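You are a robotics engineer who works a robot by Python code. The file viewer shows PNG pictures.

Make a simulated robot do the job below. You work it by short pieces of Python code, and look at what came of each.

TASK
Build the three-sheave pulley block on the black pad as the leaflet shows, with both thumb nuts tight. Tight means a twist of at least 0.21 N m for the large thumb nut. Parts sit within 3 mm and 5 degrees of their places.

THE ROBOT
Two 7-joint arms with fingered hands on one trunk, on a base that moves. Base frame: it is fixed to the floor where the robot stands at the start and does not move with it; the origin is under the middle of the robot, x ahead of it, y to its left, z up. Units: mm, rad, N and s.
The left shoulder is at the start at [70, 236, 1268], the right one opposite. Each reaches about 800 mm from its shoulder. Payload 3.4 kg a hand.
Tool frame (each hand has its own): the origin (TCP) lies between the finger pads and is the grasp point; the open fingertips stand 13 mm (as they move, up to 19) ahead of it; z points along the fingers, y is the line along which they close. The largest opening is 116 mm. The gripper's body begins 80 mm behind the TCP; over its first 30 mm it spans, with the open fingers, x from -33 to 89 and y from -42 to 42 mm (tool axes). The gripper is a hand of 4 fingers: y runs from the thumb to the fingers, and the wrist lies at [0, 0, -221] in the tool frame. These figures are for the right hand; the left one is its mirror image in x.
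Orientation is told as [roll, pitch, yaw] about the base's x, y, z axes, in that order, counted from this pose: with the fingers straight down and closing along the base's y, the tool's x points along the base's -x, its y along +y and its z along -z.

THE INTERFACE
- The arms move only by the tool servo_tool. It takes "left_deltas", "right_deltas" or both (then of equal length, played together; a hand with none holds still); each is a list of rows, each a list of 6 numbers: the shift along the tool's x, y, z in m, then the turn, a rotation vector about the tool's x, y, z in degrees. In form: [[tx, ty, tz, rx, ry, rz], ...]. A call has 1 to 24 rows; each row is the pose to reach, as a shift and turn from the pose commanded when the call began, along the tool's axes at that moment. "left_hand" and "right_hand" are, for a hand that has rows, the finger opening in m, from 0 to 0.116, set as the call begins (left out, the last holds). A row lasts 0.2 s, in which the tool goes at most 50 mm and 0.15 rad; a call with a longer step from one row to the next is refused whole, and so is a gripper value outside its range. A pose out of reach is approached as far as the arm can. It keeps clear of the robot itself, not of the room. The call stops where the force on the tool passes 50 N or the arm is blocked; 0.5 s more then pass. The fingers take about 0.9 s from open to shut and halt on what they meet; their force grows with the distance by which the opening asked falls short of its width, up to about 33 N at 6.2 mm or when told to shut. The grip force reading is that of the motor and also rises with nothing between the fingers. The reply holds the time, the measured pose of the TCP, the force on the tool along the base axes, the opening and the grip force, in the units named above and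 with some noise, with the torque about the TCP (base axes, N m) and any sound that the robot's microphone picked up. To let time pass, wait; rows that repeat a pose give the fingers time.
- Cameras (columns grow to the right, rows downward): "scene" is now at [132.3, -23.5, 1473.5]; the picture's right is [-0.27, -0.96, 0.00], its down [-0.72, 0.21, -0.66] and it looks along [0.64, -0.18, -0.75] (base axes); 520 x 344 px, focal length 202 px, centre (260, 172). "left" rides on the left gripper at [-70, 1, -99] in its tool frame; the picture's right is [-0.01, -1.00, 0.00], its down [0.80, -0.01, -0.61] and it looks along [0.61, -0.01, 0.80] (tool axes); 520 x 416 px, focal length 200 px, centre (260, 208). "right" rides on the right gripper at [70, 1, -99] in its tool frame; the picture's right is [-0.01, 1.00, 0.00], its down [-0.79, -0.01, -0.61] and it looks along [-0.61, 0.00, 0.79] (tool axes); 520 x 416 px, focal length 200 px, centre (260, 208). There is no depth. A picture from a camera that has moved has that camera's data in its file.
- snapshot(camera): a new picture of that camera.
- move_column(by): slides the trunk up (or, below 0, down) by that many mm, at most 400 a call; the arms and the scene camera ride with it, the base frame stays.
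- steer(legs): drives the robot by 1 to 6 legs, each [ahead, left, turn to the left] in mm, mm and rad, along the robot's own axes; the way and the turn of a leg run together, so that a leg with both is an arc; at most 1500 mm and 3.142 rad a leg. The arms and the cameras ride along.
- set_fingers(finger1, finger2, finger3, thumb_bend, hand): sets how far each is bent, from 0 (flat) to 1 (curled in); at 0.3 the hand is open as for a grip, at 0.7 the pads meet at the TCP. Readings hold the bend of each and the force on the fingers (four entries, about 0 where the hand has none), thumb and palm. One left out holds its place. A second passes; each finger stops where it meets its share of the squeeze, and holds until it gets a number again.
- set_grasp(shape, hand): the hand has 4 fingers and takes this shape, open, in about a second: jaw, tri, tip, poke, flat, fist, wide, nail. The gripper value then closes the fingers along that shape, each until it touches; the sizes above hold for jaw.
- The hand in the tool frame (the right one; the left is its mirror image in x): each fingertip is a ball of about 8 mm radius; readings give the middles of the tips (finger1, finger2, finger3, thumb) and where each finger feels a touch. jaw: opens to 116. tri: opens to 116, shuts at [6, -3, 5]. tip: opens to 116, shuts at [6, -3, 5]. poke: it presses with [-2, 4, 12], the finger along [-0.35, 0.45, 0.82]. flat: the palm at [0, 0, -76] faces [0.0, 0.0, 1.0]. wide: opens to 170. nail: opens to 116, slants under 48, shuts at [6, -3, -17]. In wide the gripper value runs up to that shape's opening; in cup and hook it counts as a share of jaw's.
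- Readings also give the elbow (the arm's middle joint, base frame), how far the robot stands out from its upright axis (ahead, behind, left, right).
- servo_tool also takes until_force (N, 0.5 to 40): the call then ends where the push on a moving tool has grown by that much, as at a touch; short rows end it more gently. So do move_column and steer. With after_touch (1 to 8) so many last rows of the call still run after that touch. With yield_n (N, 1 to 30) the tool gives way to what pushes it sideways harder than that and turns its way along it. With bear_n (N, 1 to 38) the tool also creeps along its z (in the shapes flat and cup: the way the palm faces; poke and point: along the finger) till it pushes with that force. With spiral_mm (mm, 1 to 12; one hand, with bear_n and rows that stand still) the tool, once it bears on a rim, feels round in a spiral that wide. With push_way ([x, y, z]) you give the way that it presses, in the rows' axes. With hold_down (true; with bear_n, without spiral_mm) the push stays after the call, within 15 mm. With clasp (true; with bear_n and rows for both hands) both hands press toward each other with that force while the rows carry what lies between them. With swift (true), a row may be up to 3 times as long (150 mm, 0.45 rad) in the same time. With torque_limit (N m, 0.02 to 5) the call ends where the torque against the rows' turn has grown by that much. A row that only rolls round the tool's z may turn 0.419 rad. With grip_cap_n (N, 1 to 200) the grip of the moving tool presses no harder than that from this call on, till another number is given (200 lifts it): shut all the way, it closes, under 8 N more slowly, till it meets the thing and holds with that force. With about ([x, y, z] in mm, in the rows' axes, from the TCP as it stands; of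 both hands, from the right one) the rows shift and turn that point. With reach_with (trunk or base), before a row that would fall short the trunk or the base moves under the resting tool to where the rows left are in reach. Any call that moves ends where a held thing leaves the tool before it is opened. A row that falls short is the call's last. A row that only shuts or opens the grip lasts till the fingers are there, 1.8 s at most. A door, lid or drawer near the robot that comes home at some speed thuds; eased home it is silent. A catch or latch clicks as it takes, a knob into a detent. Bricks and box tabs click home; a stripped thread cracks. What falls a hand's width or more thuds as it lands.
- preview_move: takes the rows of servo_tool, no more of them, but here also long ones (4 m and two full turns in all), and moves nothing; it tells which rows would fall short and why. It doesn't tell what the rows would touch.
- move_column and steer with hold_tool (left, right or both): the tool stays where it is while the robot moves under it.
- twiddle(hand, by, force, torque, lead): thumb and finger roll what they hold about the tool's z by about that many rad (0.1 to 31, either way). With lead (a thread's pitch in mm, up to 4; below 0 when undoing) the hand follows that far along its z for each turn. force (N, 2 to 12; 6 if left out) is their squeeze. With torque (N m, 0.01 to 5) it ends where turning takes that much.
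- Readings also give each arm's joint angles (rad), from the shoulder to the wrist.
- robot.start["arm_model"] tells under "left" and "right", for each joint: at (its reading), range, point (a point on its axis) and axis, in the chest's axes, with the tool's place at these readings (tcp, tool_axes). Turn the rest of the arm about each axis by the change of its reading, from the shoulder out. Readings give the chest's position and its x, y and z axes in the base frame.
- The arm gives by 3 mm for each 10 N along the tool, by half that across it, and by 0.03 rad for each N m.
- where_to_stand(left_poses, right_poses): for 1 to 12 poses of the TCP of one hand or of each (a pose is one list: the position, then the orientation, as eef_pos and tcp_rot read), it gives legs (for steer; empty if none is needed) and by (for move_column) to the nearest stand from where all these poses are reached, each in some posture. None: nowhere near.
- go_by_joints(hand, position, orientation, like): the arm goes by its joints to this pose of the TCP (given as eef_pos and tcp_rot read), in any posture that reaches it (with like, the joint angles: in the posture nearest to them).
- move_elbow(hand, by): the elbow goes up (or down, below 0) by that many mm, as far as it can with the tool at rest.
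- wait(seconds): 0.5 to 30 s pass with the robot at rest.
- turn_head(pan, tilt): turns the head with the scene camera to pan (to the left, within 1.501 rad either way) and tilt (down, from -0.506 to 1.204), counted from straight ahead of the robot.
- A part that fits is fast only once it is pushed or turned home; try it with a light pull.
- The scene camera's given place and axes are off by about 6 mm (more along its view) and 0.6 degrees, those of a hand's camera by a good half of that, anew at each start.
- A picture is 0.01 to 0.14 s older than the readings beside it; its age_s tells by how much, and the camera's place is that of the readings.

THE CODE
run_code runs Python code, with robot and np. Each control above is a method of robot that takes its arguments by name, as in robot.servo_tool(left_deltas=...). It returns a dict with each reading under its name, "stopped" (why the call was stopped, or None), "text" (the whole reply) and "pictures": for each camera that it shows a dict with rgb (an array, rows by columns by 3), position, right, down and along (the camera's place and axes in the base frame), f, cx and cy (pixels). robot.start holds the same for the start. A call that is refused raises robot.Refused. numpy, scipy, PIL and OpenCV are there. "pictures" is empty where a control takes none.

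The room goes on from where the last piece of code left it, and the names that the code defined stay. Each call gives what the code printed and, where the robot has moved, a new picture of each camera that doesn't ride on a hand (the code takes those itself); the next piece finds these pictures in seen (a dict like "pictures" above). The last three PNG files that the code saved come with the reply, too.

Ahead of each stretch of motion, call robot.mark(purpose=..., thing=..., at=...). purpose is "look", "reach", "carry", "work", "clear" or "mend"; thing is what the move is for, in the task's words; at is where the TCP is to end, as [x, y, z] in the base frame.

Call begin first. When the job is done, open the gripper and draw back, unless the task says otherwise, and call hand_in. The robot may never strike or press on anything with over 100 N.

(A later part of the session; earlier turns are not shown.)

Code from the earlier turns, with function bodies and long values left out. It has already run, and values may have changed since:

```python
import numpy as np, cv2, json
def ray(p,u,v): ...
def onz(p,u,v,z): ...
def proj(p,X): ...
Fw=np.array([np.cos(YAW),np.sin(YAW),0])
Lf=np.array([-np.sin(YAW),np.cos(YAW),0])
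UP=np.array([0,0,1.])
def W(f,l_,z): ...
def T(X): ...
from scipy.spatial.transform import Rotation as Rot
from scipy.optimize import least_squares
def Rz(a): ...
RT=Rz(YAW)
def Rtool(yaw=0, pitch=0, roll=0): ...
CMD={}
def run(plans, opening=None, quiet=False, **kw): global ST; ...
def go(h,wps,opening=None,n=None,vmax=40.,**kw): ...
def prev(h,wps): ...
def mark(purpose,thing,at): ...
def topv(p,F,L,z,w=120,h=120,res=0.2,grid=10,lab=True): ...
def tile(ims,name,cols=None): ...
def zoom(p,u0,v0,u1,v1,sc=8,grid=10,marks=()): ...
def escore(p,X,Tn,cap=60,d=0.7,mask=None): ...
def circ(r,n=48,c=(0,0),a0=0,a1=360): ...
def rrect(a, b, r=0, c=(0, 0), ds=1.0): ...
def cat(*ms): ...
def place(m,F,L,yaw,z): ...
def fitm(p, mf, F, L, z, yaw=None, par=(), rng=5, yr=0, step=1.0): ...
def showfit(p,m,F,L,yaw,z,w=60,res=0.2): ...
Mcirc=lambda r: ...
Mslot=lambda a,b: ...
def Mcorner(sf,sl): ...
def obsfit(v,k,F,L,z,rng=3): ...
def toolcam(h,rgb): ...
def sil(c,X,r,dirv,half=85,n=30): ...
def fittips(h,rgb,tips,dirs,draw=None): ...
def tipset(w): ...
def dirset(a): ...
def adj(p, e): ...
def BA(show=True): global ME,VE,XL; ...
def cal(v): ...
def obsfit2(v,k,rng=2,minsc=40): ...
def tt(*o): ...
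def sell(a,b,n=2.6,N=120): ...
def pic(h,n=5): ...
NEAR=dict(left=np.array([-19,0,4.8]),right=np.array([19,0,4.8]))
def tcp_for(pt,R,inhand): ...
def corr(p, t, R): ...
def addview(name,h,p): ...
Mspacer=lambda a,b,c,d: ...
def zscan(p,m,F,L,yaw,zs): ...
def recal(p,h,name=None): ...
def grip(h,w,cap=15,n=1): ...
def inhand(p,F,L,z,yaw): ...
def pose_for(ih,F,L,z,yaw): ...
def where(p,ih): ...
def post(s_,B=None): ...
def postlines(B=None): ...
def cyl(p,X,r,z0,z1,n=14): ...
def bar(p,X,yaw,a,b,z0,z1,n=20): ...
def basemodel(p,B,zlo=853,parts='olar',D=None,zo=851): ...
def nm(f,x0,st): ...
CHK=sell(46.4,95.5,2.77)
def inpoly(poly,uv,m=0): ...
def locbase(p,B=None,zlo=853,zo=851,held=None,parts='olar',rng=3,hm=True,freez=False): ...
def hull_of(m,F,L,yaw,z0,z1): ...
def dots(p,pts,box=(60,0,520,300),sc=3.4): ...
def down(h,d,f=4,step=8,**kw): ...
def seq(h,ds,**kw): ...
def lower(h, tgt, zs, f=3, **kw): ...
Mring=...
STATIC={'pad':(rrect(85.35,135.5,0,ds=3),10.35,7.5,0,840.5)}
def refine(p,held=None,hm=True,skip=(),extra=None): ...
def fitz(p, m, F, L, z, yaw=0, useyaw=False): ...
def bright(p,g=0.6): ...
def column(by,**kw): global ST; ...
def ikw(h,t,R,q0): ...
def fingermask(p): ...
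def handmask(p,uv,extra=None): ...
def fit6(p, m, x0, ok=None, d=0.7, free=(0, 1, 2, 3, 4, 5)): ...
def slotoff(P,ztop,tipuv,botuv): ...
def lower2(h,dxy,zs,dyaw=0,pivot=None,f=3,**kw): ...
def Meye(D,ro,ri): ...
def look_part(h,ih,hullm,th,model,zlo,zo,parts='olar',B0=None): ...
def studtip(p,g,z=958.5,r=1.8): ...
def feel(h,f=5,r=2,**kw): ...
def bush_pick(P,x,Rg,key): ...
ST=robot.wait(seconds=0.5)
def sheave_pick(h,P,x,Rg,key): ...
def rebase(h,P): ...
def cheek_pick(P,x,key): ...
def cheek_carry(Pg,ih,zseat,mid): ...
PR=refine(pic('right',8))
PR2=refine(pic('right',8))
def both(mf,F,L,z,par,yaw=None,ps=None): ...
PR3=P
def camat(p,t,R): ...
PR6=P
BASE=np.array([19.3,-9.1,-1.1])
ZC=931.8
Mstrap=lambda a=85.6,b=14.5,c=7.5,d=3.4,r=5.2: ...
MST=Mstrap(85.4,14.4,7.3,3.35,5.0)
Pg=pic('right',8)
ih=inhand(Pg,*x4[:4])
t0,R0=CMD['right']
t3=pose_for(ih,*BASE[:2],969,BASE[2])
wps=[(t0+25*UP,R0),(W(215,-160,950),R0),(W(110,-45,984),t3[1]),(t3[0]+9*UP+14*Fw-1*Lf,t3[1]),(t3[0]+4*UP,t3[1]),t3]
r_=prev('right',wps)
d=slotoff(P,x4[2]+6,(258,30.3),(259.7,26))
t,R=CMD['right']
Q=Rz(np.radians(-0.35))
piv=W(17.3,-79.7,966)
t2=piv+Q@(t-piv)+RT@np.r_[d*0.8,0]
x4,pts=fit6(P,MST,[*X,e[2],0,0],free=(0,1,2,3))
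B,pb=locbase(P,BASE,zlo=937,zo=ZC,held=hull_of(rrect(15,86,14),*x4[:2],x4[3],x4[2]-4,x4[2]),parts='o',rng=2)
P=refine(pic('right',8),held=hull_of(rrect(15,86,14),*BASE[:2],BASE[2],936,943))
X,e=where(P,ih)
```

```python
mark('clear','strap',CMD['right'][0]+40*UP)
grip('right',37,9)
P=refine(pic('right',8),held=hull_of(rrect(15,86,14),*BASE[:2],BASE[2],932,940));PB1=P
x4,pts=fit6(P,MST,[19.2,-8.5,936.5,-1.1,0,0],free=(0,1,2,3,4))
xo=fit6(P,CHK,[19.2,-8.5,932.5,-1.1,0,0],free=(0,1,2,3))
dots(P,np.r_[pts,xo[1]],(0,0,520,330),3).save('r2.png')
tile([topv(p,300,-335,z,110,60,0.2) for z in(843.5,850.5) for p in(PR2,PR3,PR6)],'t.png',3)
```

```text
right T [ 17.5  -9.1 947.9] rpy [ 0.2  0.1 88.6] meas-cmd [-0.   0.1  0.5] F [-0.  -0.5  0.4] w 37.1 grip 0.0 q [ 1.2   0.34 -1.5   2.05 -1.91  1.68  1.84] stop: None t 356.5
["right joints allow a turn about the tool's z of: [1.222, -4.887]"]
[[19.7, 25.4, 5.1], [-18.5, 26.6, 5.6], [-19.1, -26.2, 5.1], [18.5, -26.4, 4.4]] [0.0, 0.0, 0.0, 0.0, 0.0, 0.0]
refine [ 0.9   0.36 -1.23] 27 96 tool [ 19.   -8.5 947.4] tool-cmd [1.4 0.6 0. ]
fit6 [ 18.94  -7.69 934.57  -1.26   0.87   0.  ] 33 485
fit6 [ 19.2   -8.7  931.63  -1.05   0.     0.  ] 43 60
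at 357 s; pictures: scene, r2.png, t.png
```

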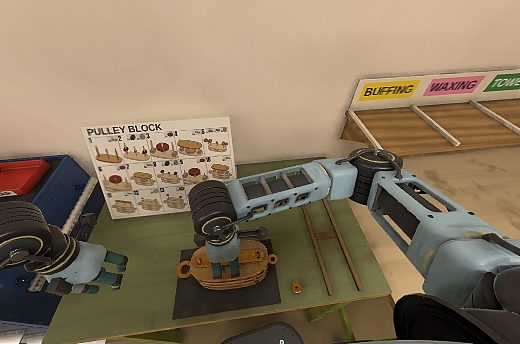

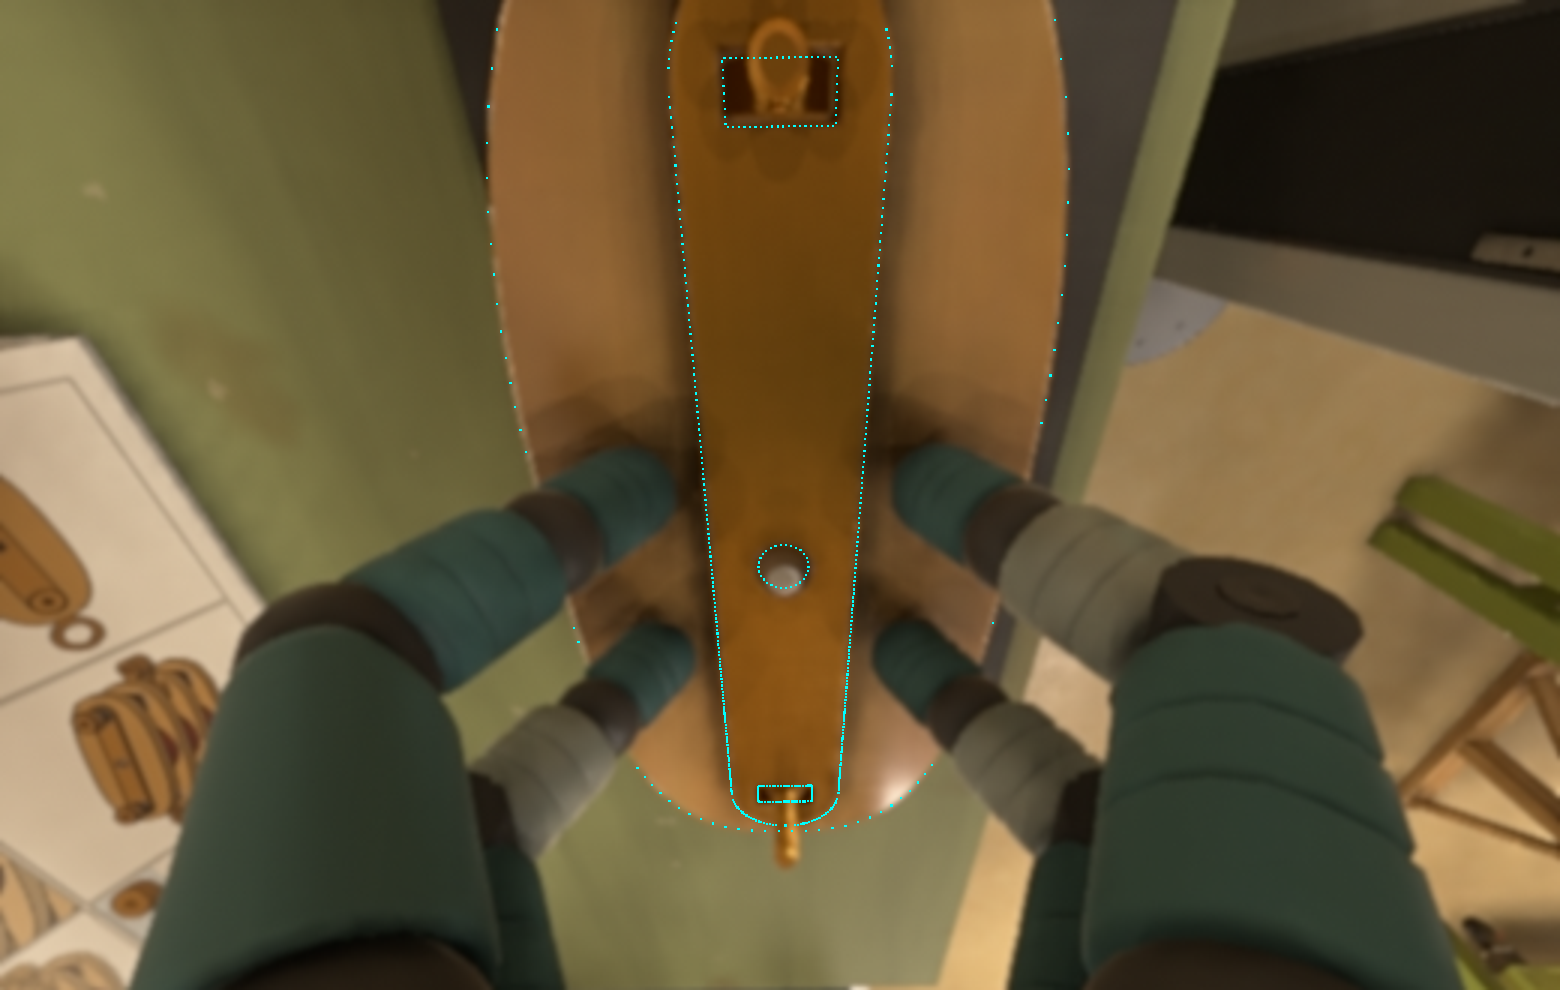

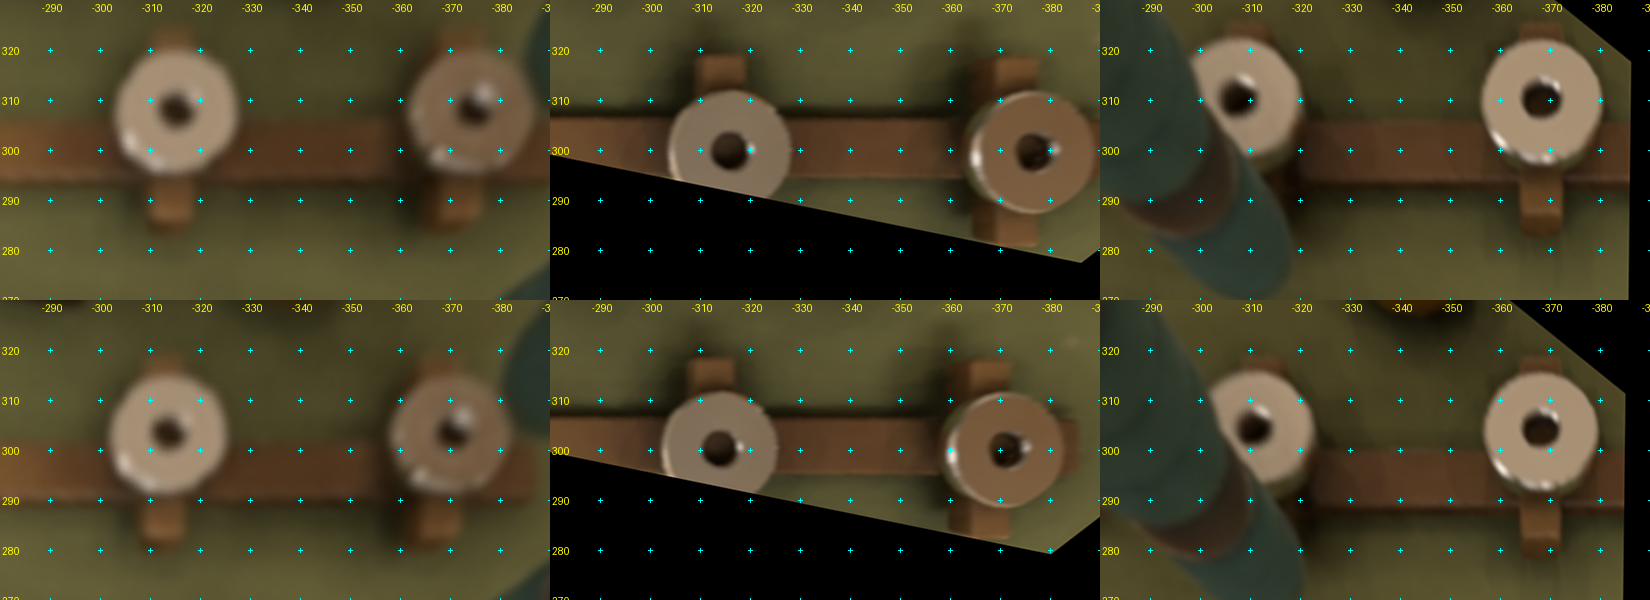

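```python
BASE=np.array([19.2,-8.8,-1.1]);ZS=935.5
t0,R0=CMD['right'];Rg=Rtool(180);hv=tcp_for(W(300.4,-312.8,874),Rg,NEAR['right'])
wps=[(t0+26*UP+3*Fw,R0),(W(70,-50,990),Rtool(102)),(W(190,-220,950),Rtool(146)),(hv+20*UP+8*Lf-8*Fw,Rtool(176)),(hv,Rg)]
r_=prev('right',wps);assert 'every row' in r_['text']
mark('reach','washer',hv-21*UP)
go('right',wps,35)
P=refine(pic('right',8));PR9=P
MW=Mring(3.0,11.4)
print('w1',both(Mring,300.4,-312.8,854.5,(3,11.3),None,(PR,PR2,PR3,PR9)))
x,sc=fitm(P,Mring,300.4,-312.8,854.5,None,(3,11.4),rng=2);print(x,sc)
print(fitz(P,MW,x[0],x[1],854.5))
dots(P,place(Mring(*x[3:]),x[0],x[1],0,854.5)[0],(100,0,420,260),4.5).save('r.png');print(P['tips'])
```

```text
every row is in reach
right fingertips at the last pose, as now bent (base frame): [[744.0, -505.0, 873.0], [709.0, -491.0, 873.0], [727.0, -443.0, 873.0], [763.0, -457.0, 874.0]]
right T [ 282.6 -313.9  876.6] rpy [ -0.3  -0.1 180. ] meas-cmd [ 1.2 -1.1 -2.2] F [0.7 0.2 0.2] w 34.8 grip 0.1 q [ 1.18  0.89 -1.43  1.31 -1.76  1.35 -1.  ] stop: None t 360.5
["right joints allow a turn about the tool's z of: [4.014, -1.92]"]
refine [ 1.11 -0.63  1.2 ] 55 236 tool [ 283.2 -314.7  878.7] tool-cmd [ 1.8 -1.9 -0.1]
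w1 (array([ 300.38, -312.73,  854.64,    3.3 ,   11.12]), 265)
[ 300.226 -312.753    0.027    3.487   10.988] 78.62226801548255
(array([ 298.94 , -312.641,  851.264]), np.float64(74.63292694091797))
[[ 19.7  25.4   5.1]
 [-19.2  25.3   6. ]
 [-19.1 -26.2   5.1]
 [ 19.2 -26.1   4.8]]
at 360 s; pictures: scene, r.png
```

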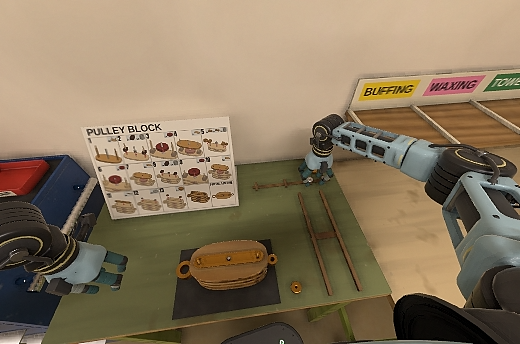

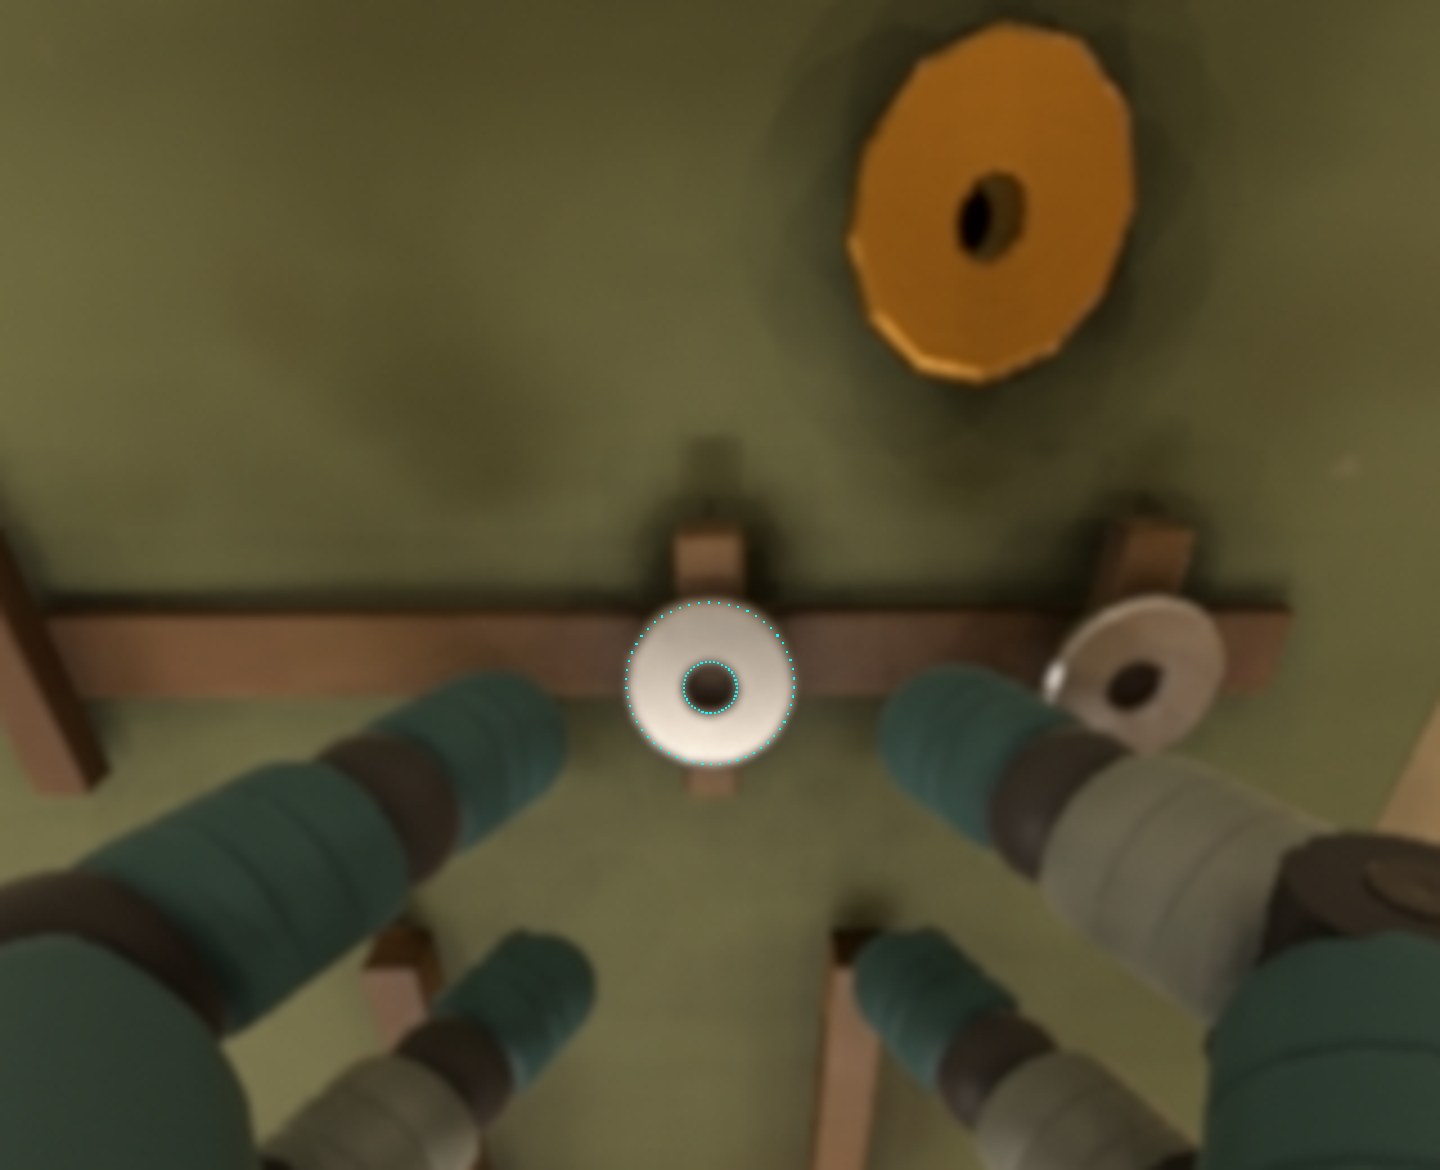

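```python
e_=T(onz(P,100+852/4.5,966/4.5,850.6));print('rail end',e_);assert e_[0]<250
MW=Mring(3.4,11.05);STATIC['w1']=(MW,300.3,-312.75,0,854.6);STATIC['w2']=(MW,300.4,-368.0,0,854.6)
rebase('right',P)
tg=tcp_for(W(x[0]+0.2,x[1]-0.2,853.2),Rg,NEAR['right']);t0=CMD['right'][0];D=t0[2]-tg[2]
run({'right':[(np.r_[t0[:2]+(tg[:2]-t0[:2])*min(1,2*u),t0[2]-D*u],Rg) for u in(.3,.62,.85,.96,1)]},until_force=3)
P=refine(pic('right',8));PR10=P
x,sc=fitm(P,Mring,300.4,-312.8,854.6,None,(3.4,11.05),rng=2);print(x,sc)
xz,sc=fitz(P,MW,x[0],x[1],854.6);print(xz)
print(inhand(P,x[0],x[1],854.6,0)[0],inhand(P,*xz,0)[0],P['tips'])
dots(P,place(Mring(*x[3:]),x[0],x[1],0,854.6)[0],(100,0,420,260),4.5).save('r.png')
```

```text
rail end [ 249.763 -335.891  850.6  ]
right T [ 280.7 -311.7  857.8] rpy [   0.3    0.3 -180. ] meas-cmd [-0.7  1.3 -0.2] F [-0.4 -0.6 -0.6] w 34.8 grip 0.1 q [ 1.16  0.87 -1.44  1.29 -1.78  1.31 -0.99] stop: None t 362.7
["right joints allow a turn about the tool's z of: [4.014, -1.92]"]
refine [ 0.68 -1.05 -0.59] 60 204 tool [ 281.8 -311.8  858.6] tool-cmd [0.4 1.1 0.6]
[ 300.153 -312.762    0.002    3.588   11.   ] 83.04378043152842
[ 300.084 -312.755  854.439]
[18.32   0.923  4.091] [18.251  0.916  4.252] [[ 19.7  25.4   5.1]
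 [-19.2  25.3   6. ]
 [-19.1 -26.2   5.1]
 [ 19.2 -26.1   4.8]]
at 363 s; pictures: scene, r.png
```

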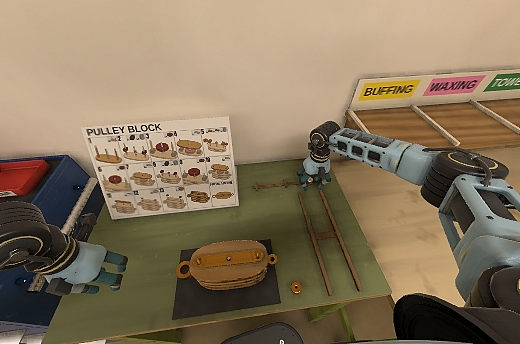

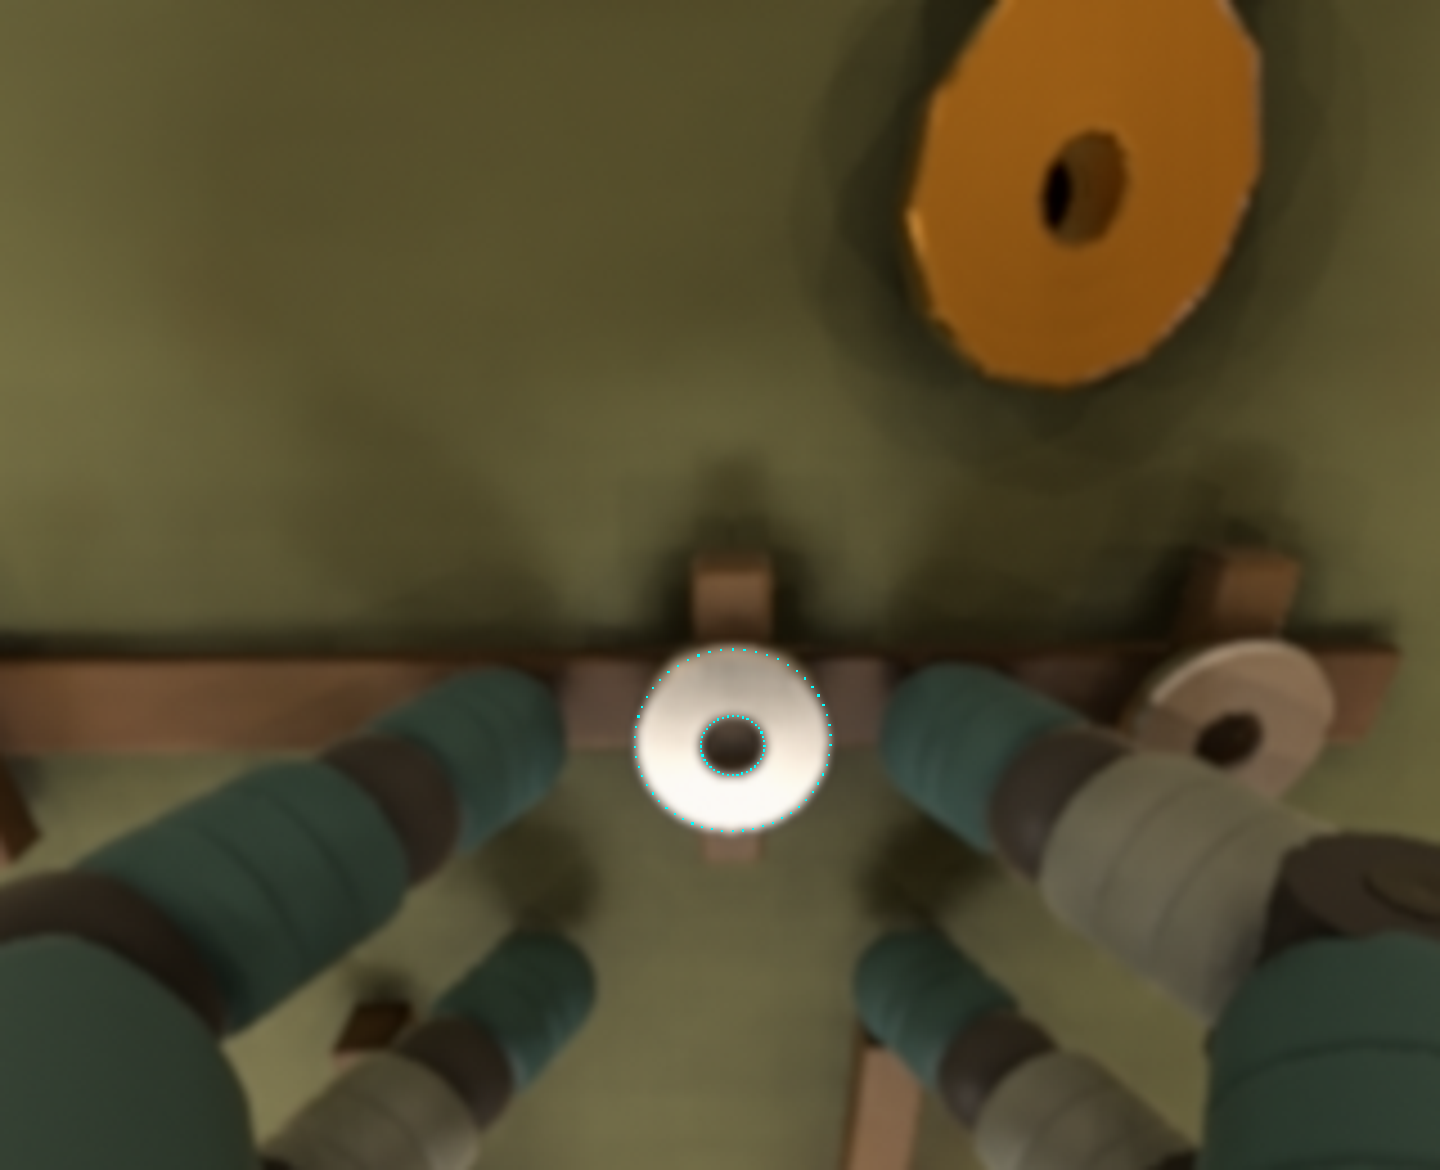

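```python
t0,R0=CMD['right']
run({'right':[(t0+RT@np.array([-0.4,-0.4,-1.2]),R0)]*2},{'right':12},grip_cap_n=5)
print(np.array(ST['right_fingertips']).tolist(),ST['right_finger forces'],ST.get('right_touch'))
del STATIC['w1']
Pg=refine(pic('right',8),held=hull_of(circ(11.5),300.3,-312.8,0,850,855))
x,sc=fitm(Pg,lambda:MW,300.3,-312.8,854.6,None,(),rng=2);print(x,sc)
ih=inhand(Pg,x[0],x[1],854.6,0);print(ih[0])
dots(Pg,place(MW,x[0],x[1],0,854.6)[0],(180,110,340,240),8).save('r.png')
```

```text
right T [ 279.6 -311.5  858.1] rpy [   0.2    0.3 -180. ] meas-cmd [-1.4  1.9  1.3] F [-0.3  0.2  0.7] w 22.4 grip 4.8 q [ 1.15  0.87 -1.44  1.29 -1.78  1.3  -0.99] stop: None t 363.6
["right joints allow a turn about the tool's z of: [4.014, -1.92]"]
[[19.1, 17.3, 2.6], [-18.4, 11.2, 1.9], [-18.5, -11.5, 2.3], [19.1, -18.0, 4.1]] [3.0, 0.0, 0.0, 0.1, 3.9, 0.1] [[18.4, 9.6, 2.6], None, None, [18.6, -13.1, 6.2]]
refine [ 1.   -1.82  0.03] 43 123 tool [ 281.6 -311.2  857.3] tool-cmd [0.5 2.1 0.5]
[ 300.403 -310.494    0.001] 83.7791810874045
[18.826 -0.699  2.805]
at 364 s; pictures: scene, r.png
```

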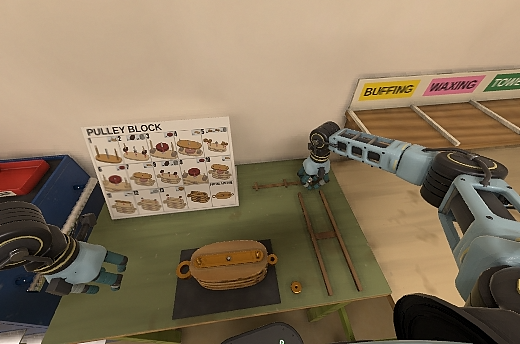

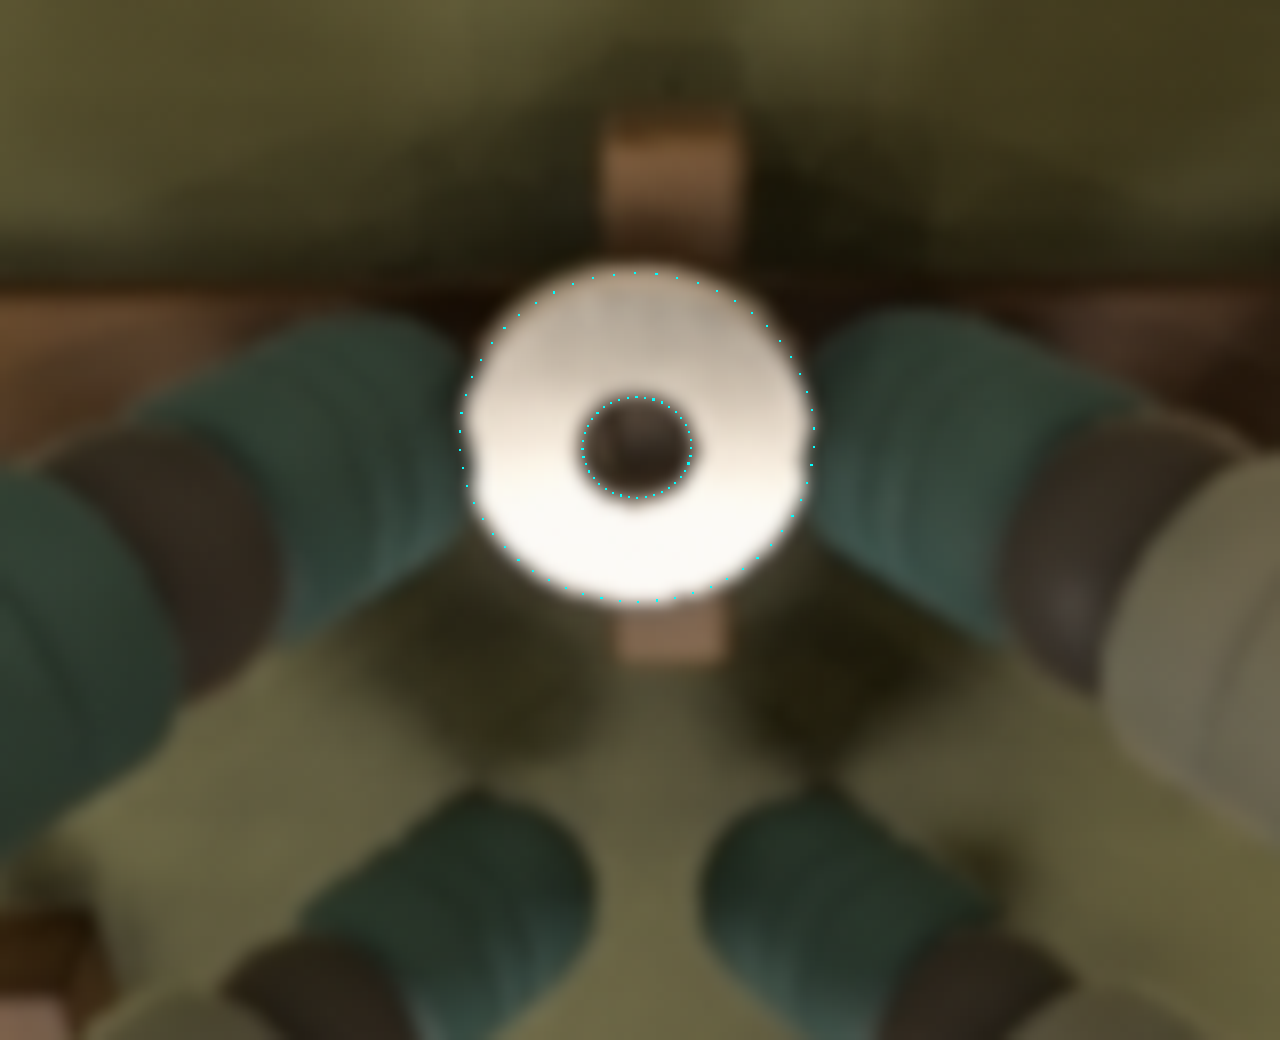

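```python
rebase('right',Pg);t0,R0=CMD['right'];pl=post(1)
tq,Rq=pose_for(ih,*pl,969,0)
wps=[(t0+14*UP,R0),(W(255,-280,915),R0),(W(140,-120,978),Rq),(tq+14*UP+22*Fw-30*Lf,Rq),(tq+6*UP+1*Fw-1*Lf,Rq),(tq,Rq)]
r_=prev('right',wps);assert 'every row' in r_['text']
mark('carry','washer',pose_for(ih,*pl,946,0)[0])
go('right',wps)
def look_top(h,ih,model,r,th,B0=None):
    p=pic(h,8);X,e=where(p,ih);hl=hull_of(circ(r+.5),*X[:2],0,X[2]-th,X[2])
    p=refine(p,held=hl);X,e=where(p,ih);hl=hull_of(circ(r+.5),*X[:2],0,X[2]-th,X[2])
    print('part by grasp',X.round(2),e.round(2),ST[h+'_finger forces'])
    x,pts=fit6(p,model,[*X,0,0,0],free=(0,1))
    B0=np.array(BASE if B0 is None else B0,float)
    def mod(b): return cat(place(CHK,*b[:3],ZC+b[3]),place(rrect(14.4,85.4,14.2,ds=2),*b[:3],ZS+b[3]))
    ok=handmask(p,proj(p,mod([*B0[:3],0])[0]),hl)
    def f(b): X_,Tn=mod(b);return -escore(p,X_[ok],Tn[ok])+0.05*b[3]**2
    b0=min(([B0[0]+a,B0[1]+c,B0[2],0] for a in(-2,-1,0,1,2) for c in(-2,-1,0,1,2)),key=f)
    b,sc=nm(f,b0,[.5,.5,.4,.6]);b,sc=nm(f,b,[.3,.3,.2,.4]);print('block',b.round(2),round(sc),ok.sum())
    return p,x,b,np.r_[pts,mod(b)[0][ok]]
P,x,B,pts=look_top('right',ih,MW,11,4)
print('post',post(1,B),'part',x[:3],'d',post(1,B)-x[:2])
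dots(P,np.r_[pts,place(circ(2.7,12),*post(1,B),0,958.5+B[3])[0],place(circ(2.7,12),*post(1,B),0,940+B[3])[0]],(100,0,520,300),3.6).save('r.png')
zoom(bright(P),230,125,295,195,14,5).save('r2.png')
```

```text
every row is in reach
right fingertips at the last pose, as now bent (base frame): [[622.0, -45.0, 967.0], [589.0, -26.0, 968.0], [597.0, -5.0, 968.0], [635.0, -13.0, 966.0]]
right T [  3.   62.6 969.9] rpy [   0.3    0.3 -179.9] meas-cmd [ 1.2  0.9 -1.8] F [ 1.  -0.1 -0.2] w 13.9 grip 3.4 q [ 1.32  0.06 -1.53  1.83 -1.82  1.67  0.33] stop: None t 367.3
["right joints allow a turn about the tool's z of: [2.793, -3.316]"]
refine [ 0.51 -1.4  -0.71] 24 217 tool [  4.2  62.6 969.8] tool-cmd [ 2.5  1.  -1.9]
part by grasp [ 23.06  63.34 967.13] [-0.24 -0.04 -0.03] [3.0, 0.0, 0.0, 0.1, 3.0, 0.0]
fit6 [ 27.34  65.29 967.13   0.     0.     0.  ] 41 62
block [18.96 -9.2  -0.91  0.38] 31 199
post [20.088 61.993] part [ 27.344  65.293 967.127] d [-7.256 -3.299]
at 367 s; pictures: scene, r.png, r2.png
```

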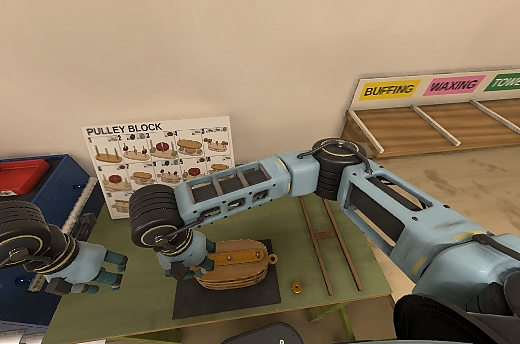

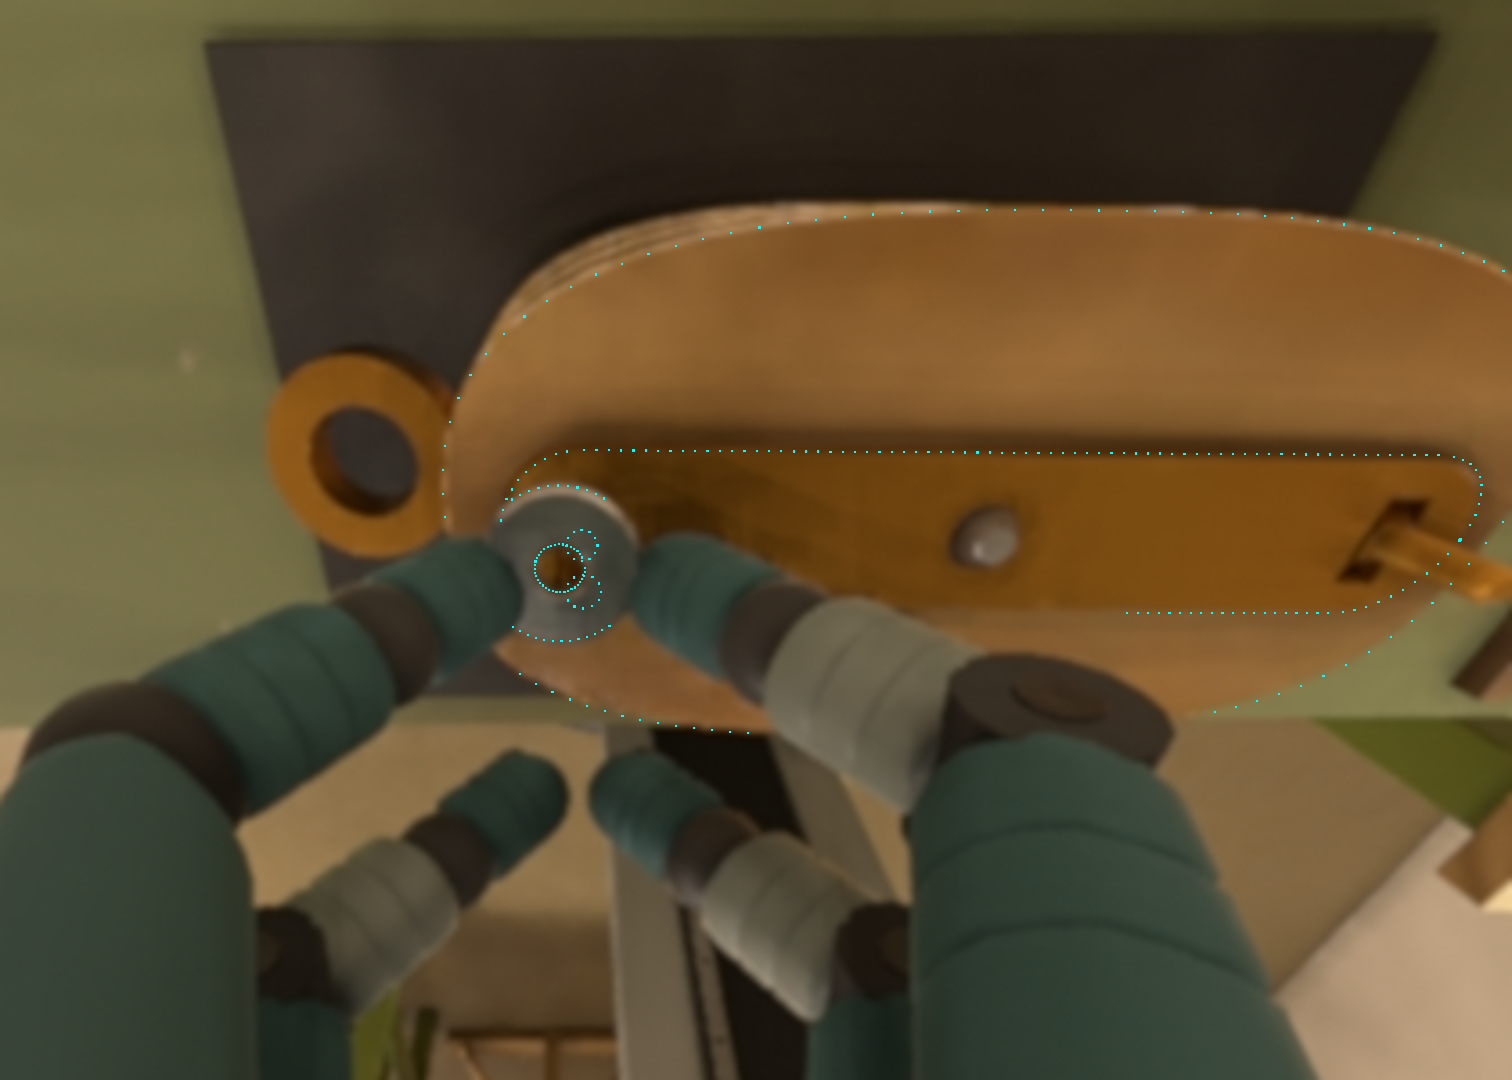

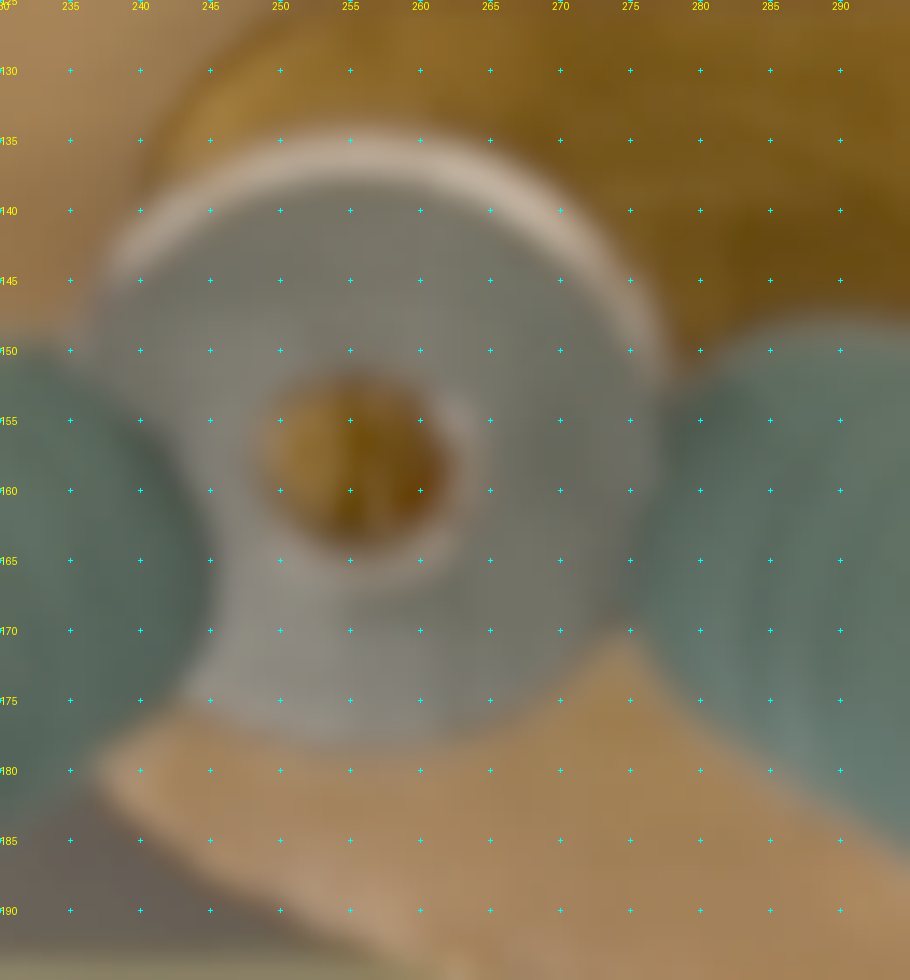

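```python
print(np.array(ST['right_fingertips']).tolist(),ST['right_finger forces'],ST.get('right_touch'),ST['right_width'])
P2=pic('right',10);P2=camat(P2,P['t'],P['R']) 
res=[]
def ringmod(x):
    R=RT@Rot.from_euler('xyz',[x[3],x[4],0],degrees=True).as_matrix();c=W(*x[:3])
    return c,R
# edge points read off the zoom
outer=[(238.5,146.5),(245,140.5),(255,137.5),(265,140),(272,145.5),(276.3,153),(273,171),(267,176),(256,179),(247,177.5)]
hole=[(248.3,157.5),(250,153.5),(255.3,151.3),(260.5,153.5),(262.7,158),(260.5,163),(255.5,165.3),(250.5,162.5)]
def fitring(p,outer,hole,ro,ri,x0):
    def f(x):
        c,R=ringmod(x);n=R[:,2];o=[]
        for pts_,r in((outer,ro),(hole,ri)):
            for u,v in pts_:
                a,d=ray(p,u,v);X=a+d*((c-a)@n)/(d@n);o.append(np.linalg.norm(X-c)-r)
        return o
    r=least_squares(f,x0);return r.x.round(2),np.abs(r.fun).max().round(2)
for ro in (10.6,11.05):
  for x0 in ([25,65,964,-20,0],[25,65,964,20,0],[25,65,964,0,-30],[25,65,964,0,30]):
    x_,e_=fitring(P2,outer,hole,ro,3.4,x0);print(ro,x_,e_,inhand(P2,*x_[:3],0)[0].round(1))
zoom(P2,225,120,300,195,13,5).save('r2.png')
S=pic('scene',10);zoom(S,160,225,260,295,13,10).save('s.png')
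PL=pic('left',10);zoom(PL,400,60,520,260,6,10).save('l.png')
```

```text
[[19.3, 13.5, 3.3], [-19.0, 8.3, 2.8], [-19.4, -10.4, 3.2], [19.0, -15.1, 4.0]] [3.0, 0.0, 0.0, 0.1, 3.0, 0.0] [[20.4, 8.5, 3.0], None, None, [19.2, -11.9, 4.0]] 13.9
10.6 [ 26.83  65.29 966.19   0.87  44.11] 0.25 [22.6 -2.7  3.7]
10.6 [ 26.83  65.29 966.19   0.87  44.11] 0.25 [22.6 -2.7  3.7]
10.6 [ 26.83  65.29 966.19   0.87  44.11] 0.25 [22.6 -2.7  3.7]
10.6 [ 26.83  65.29 966.19   0.87  44.11] 0.25 [22.6 -2.7  3.7]
11.05 [ 25.43  65.37 962.88   0.81  44.9 ] 0.37 [21.2 -2.8  7. ]
11.05 [ 25.43  65.37 962.88   0.81  44.9 ] 0.37 [21.2 -2.8  7. ]
11.05 [ 25.43  65.37 962.88   0.81  44.9 ] 0.37 [21.2 -2.8  7. ]
11.05 [ 25.43  65.37 962.88   0.81  44.9 ] 0.37 [21.2 -2.8  7. ]
at 367 s; pictures: r2.png, s.png, l.png
```

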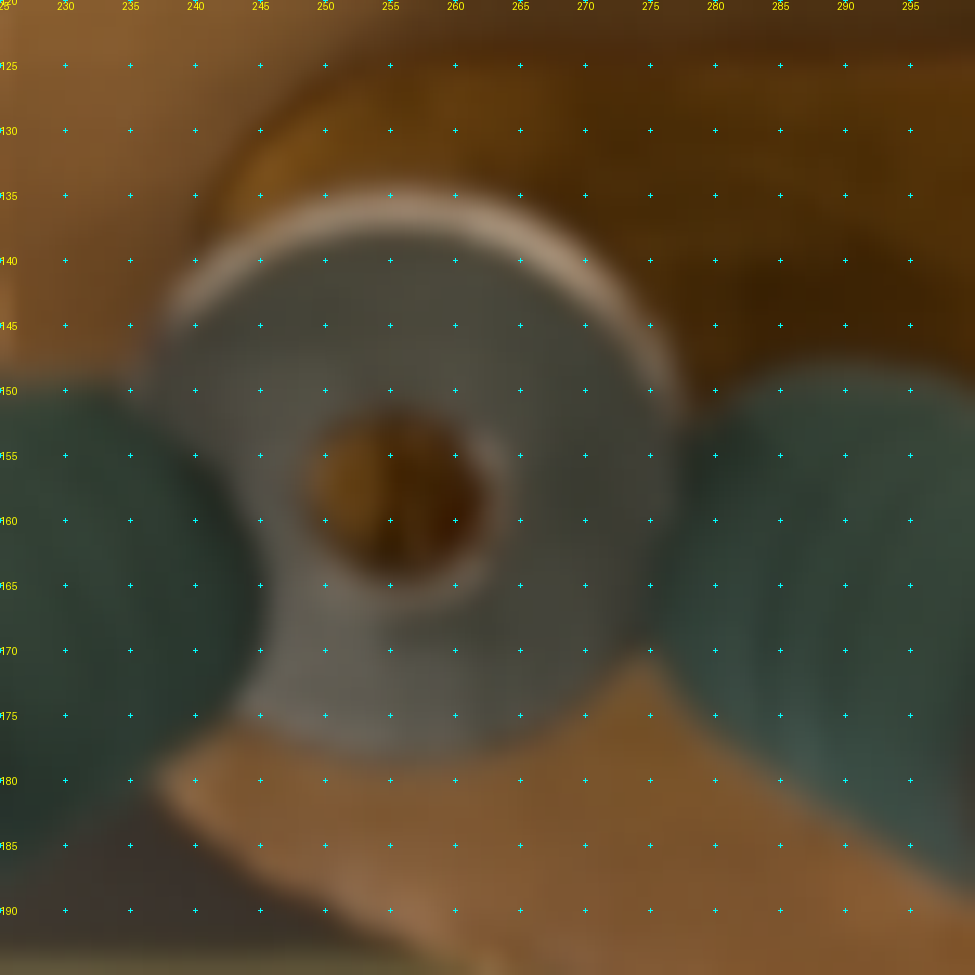

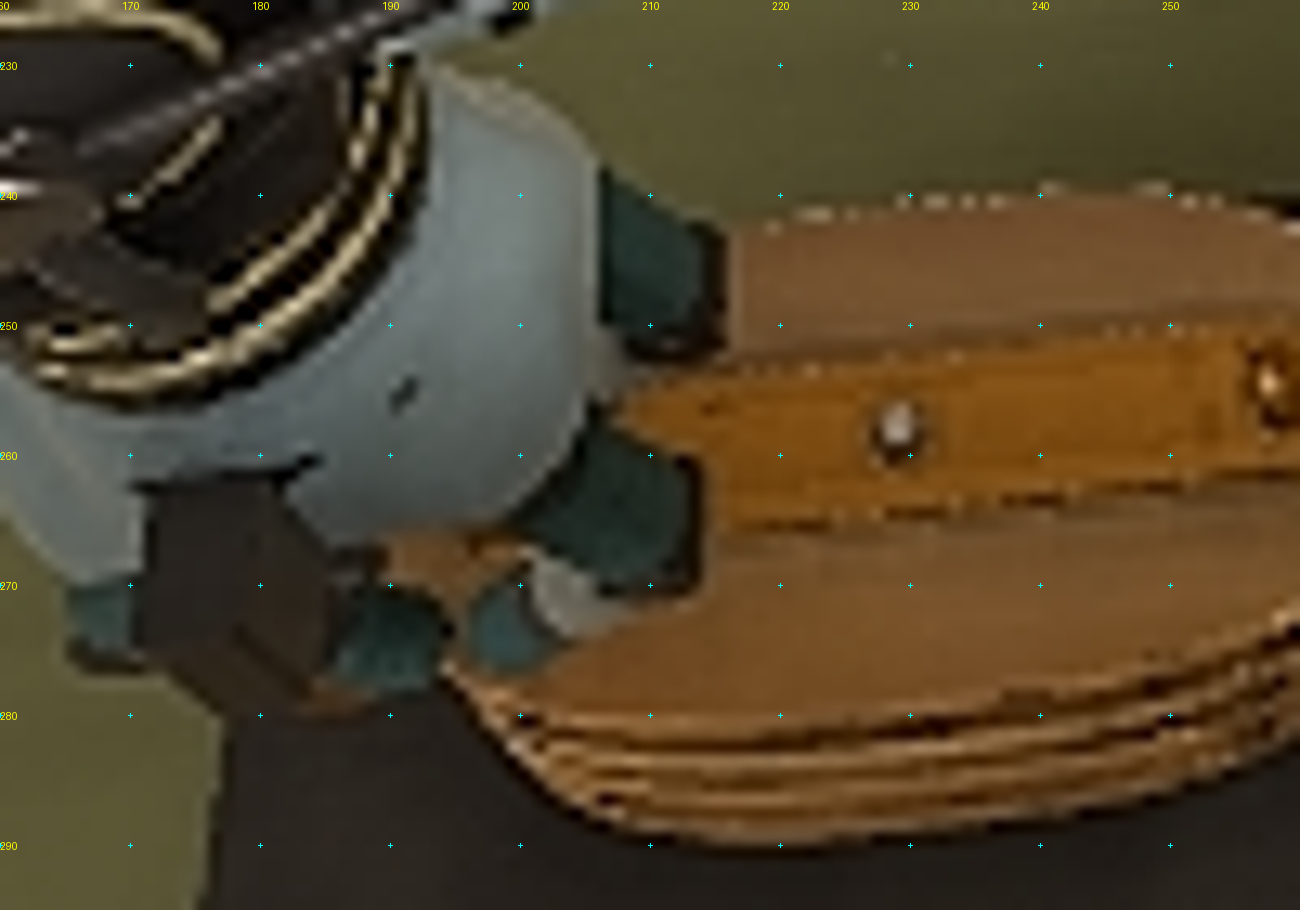

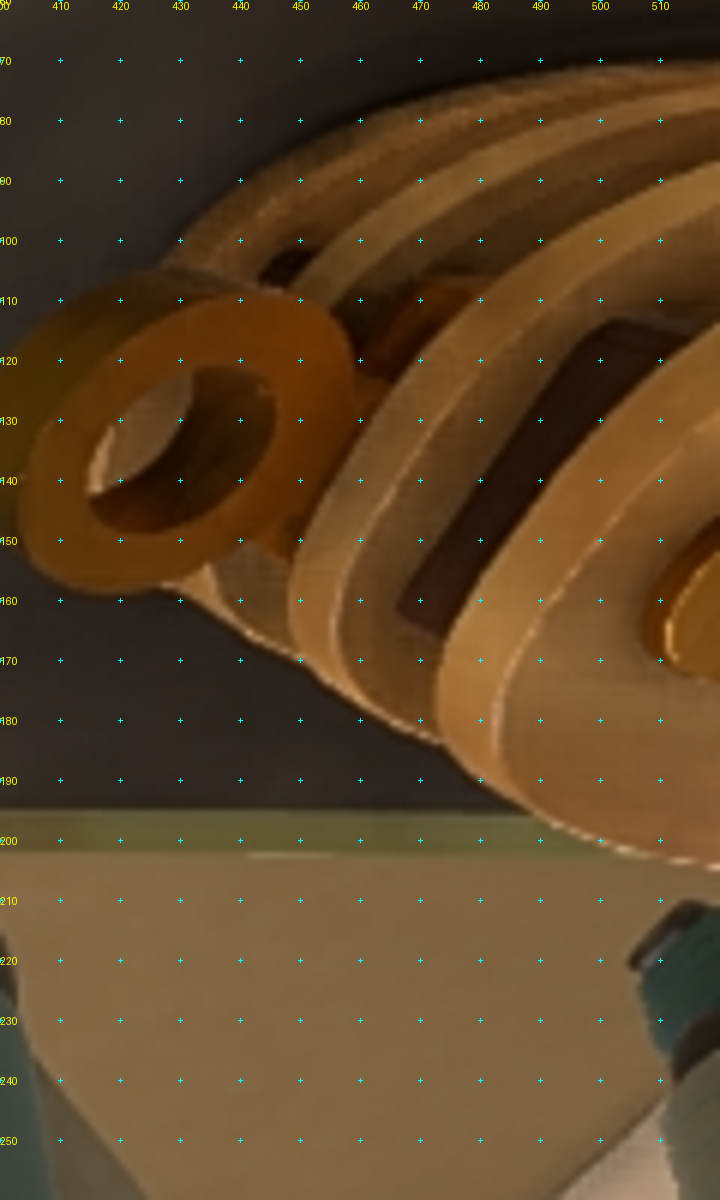

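```python
rebase('right',P);ih=(np.array([21.9,-2.75,4.8]),ih[1])
seq('right',[(-1.6,-0.9,0.3),(-3.8,-2.1,0.3),(-5.2,-2.9,0.2),(-5.4,-3.0,0)],until_force=2)
print(np.array(ST['right_fingertips']).tolist(),ST['right_finger forces'],ST.get('right_touch'))
P,x,B,pts=look_top('right',ih,MW,11,4,B)
print('post',post(1,B),'part',x[:3],'d',post(1,B)-x[:2])
zoom(bright(P),230,125,295,195,14,5,marks=[place(circ(1.8,24),*post(1,B),0,958.5+B[3])[0],place(circ(3.4,24),*x[:2],0,x[2]-4)[0]]).save('r2.png')
```

```text
right T [ -2.   60.3 970.2] rpy [  0.3   0.3 180. ] meas-cmd [0. 0. 0.] F [-0.4 -0.4 -0.2] w 11.4 grip 0.1 q [ 1.31  0.06 -1.53  1.85 -1.82  1.67  0.34] stop: stopped in row 4 (right hand): the held thing left the tool; the commanded pose is now the measured one t 368.6
["right joints allow a turn about the tool's z of: [2.793, -3.316]", 'heard: thud', 'stopped in row 4 (right hand): the held thing left the tool; the commanded pose is now the measured one']
[[18.7, 13.9, 4.3], [-19.6, 14.0, 5.8], [-19.0, -13.2, 5.0], [18.8, -13.8, 4.8]] [0.0, 0.0, 0.1, 0.0, 0.1, 0.0] None
refine [ 0.52 -0.92 -1.21] 21 123 tool [ -1.2  60.8 970.3] tool-cmd [0.8 0.5 0.1]
part by grasp [ 20.7   63.51 965.61] [-0.14  0.04 -0.12] [0.0, 0.0, 0.1, 0.0, 0.1, 0.0]
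fit6 [ 22.37  63.69 965.61   0.     0.     0.  ] 20 53
block [18.92 -8.94 -1.61  0.6 ] 33 210
post [20.917 62.231] part [ 22.369  63.693 965.607] d [-1.452 -1.463]
at 369 s; pictures: scene, r2.png
```

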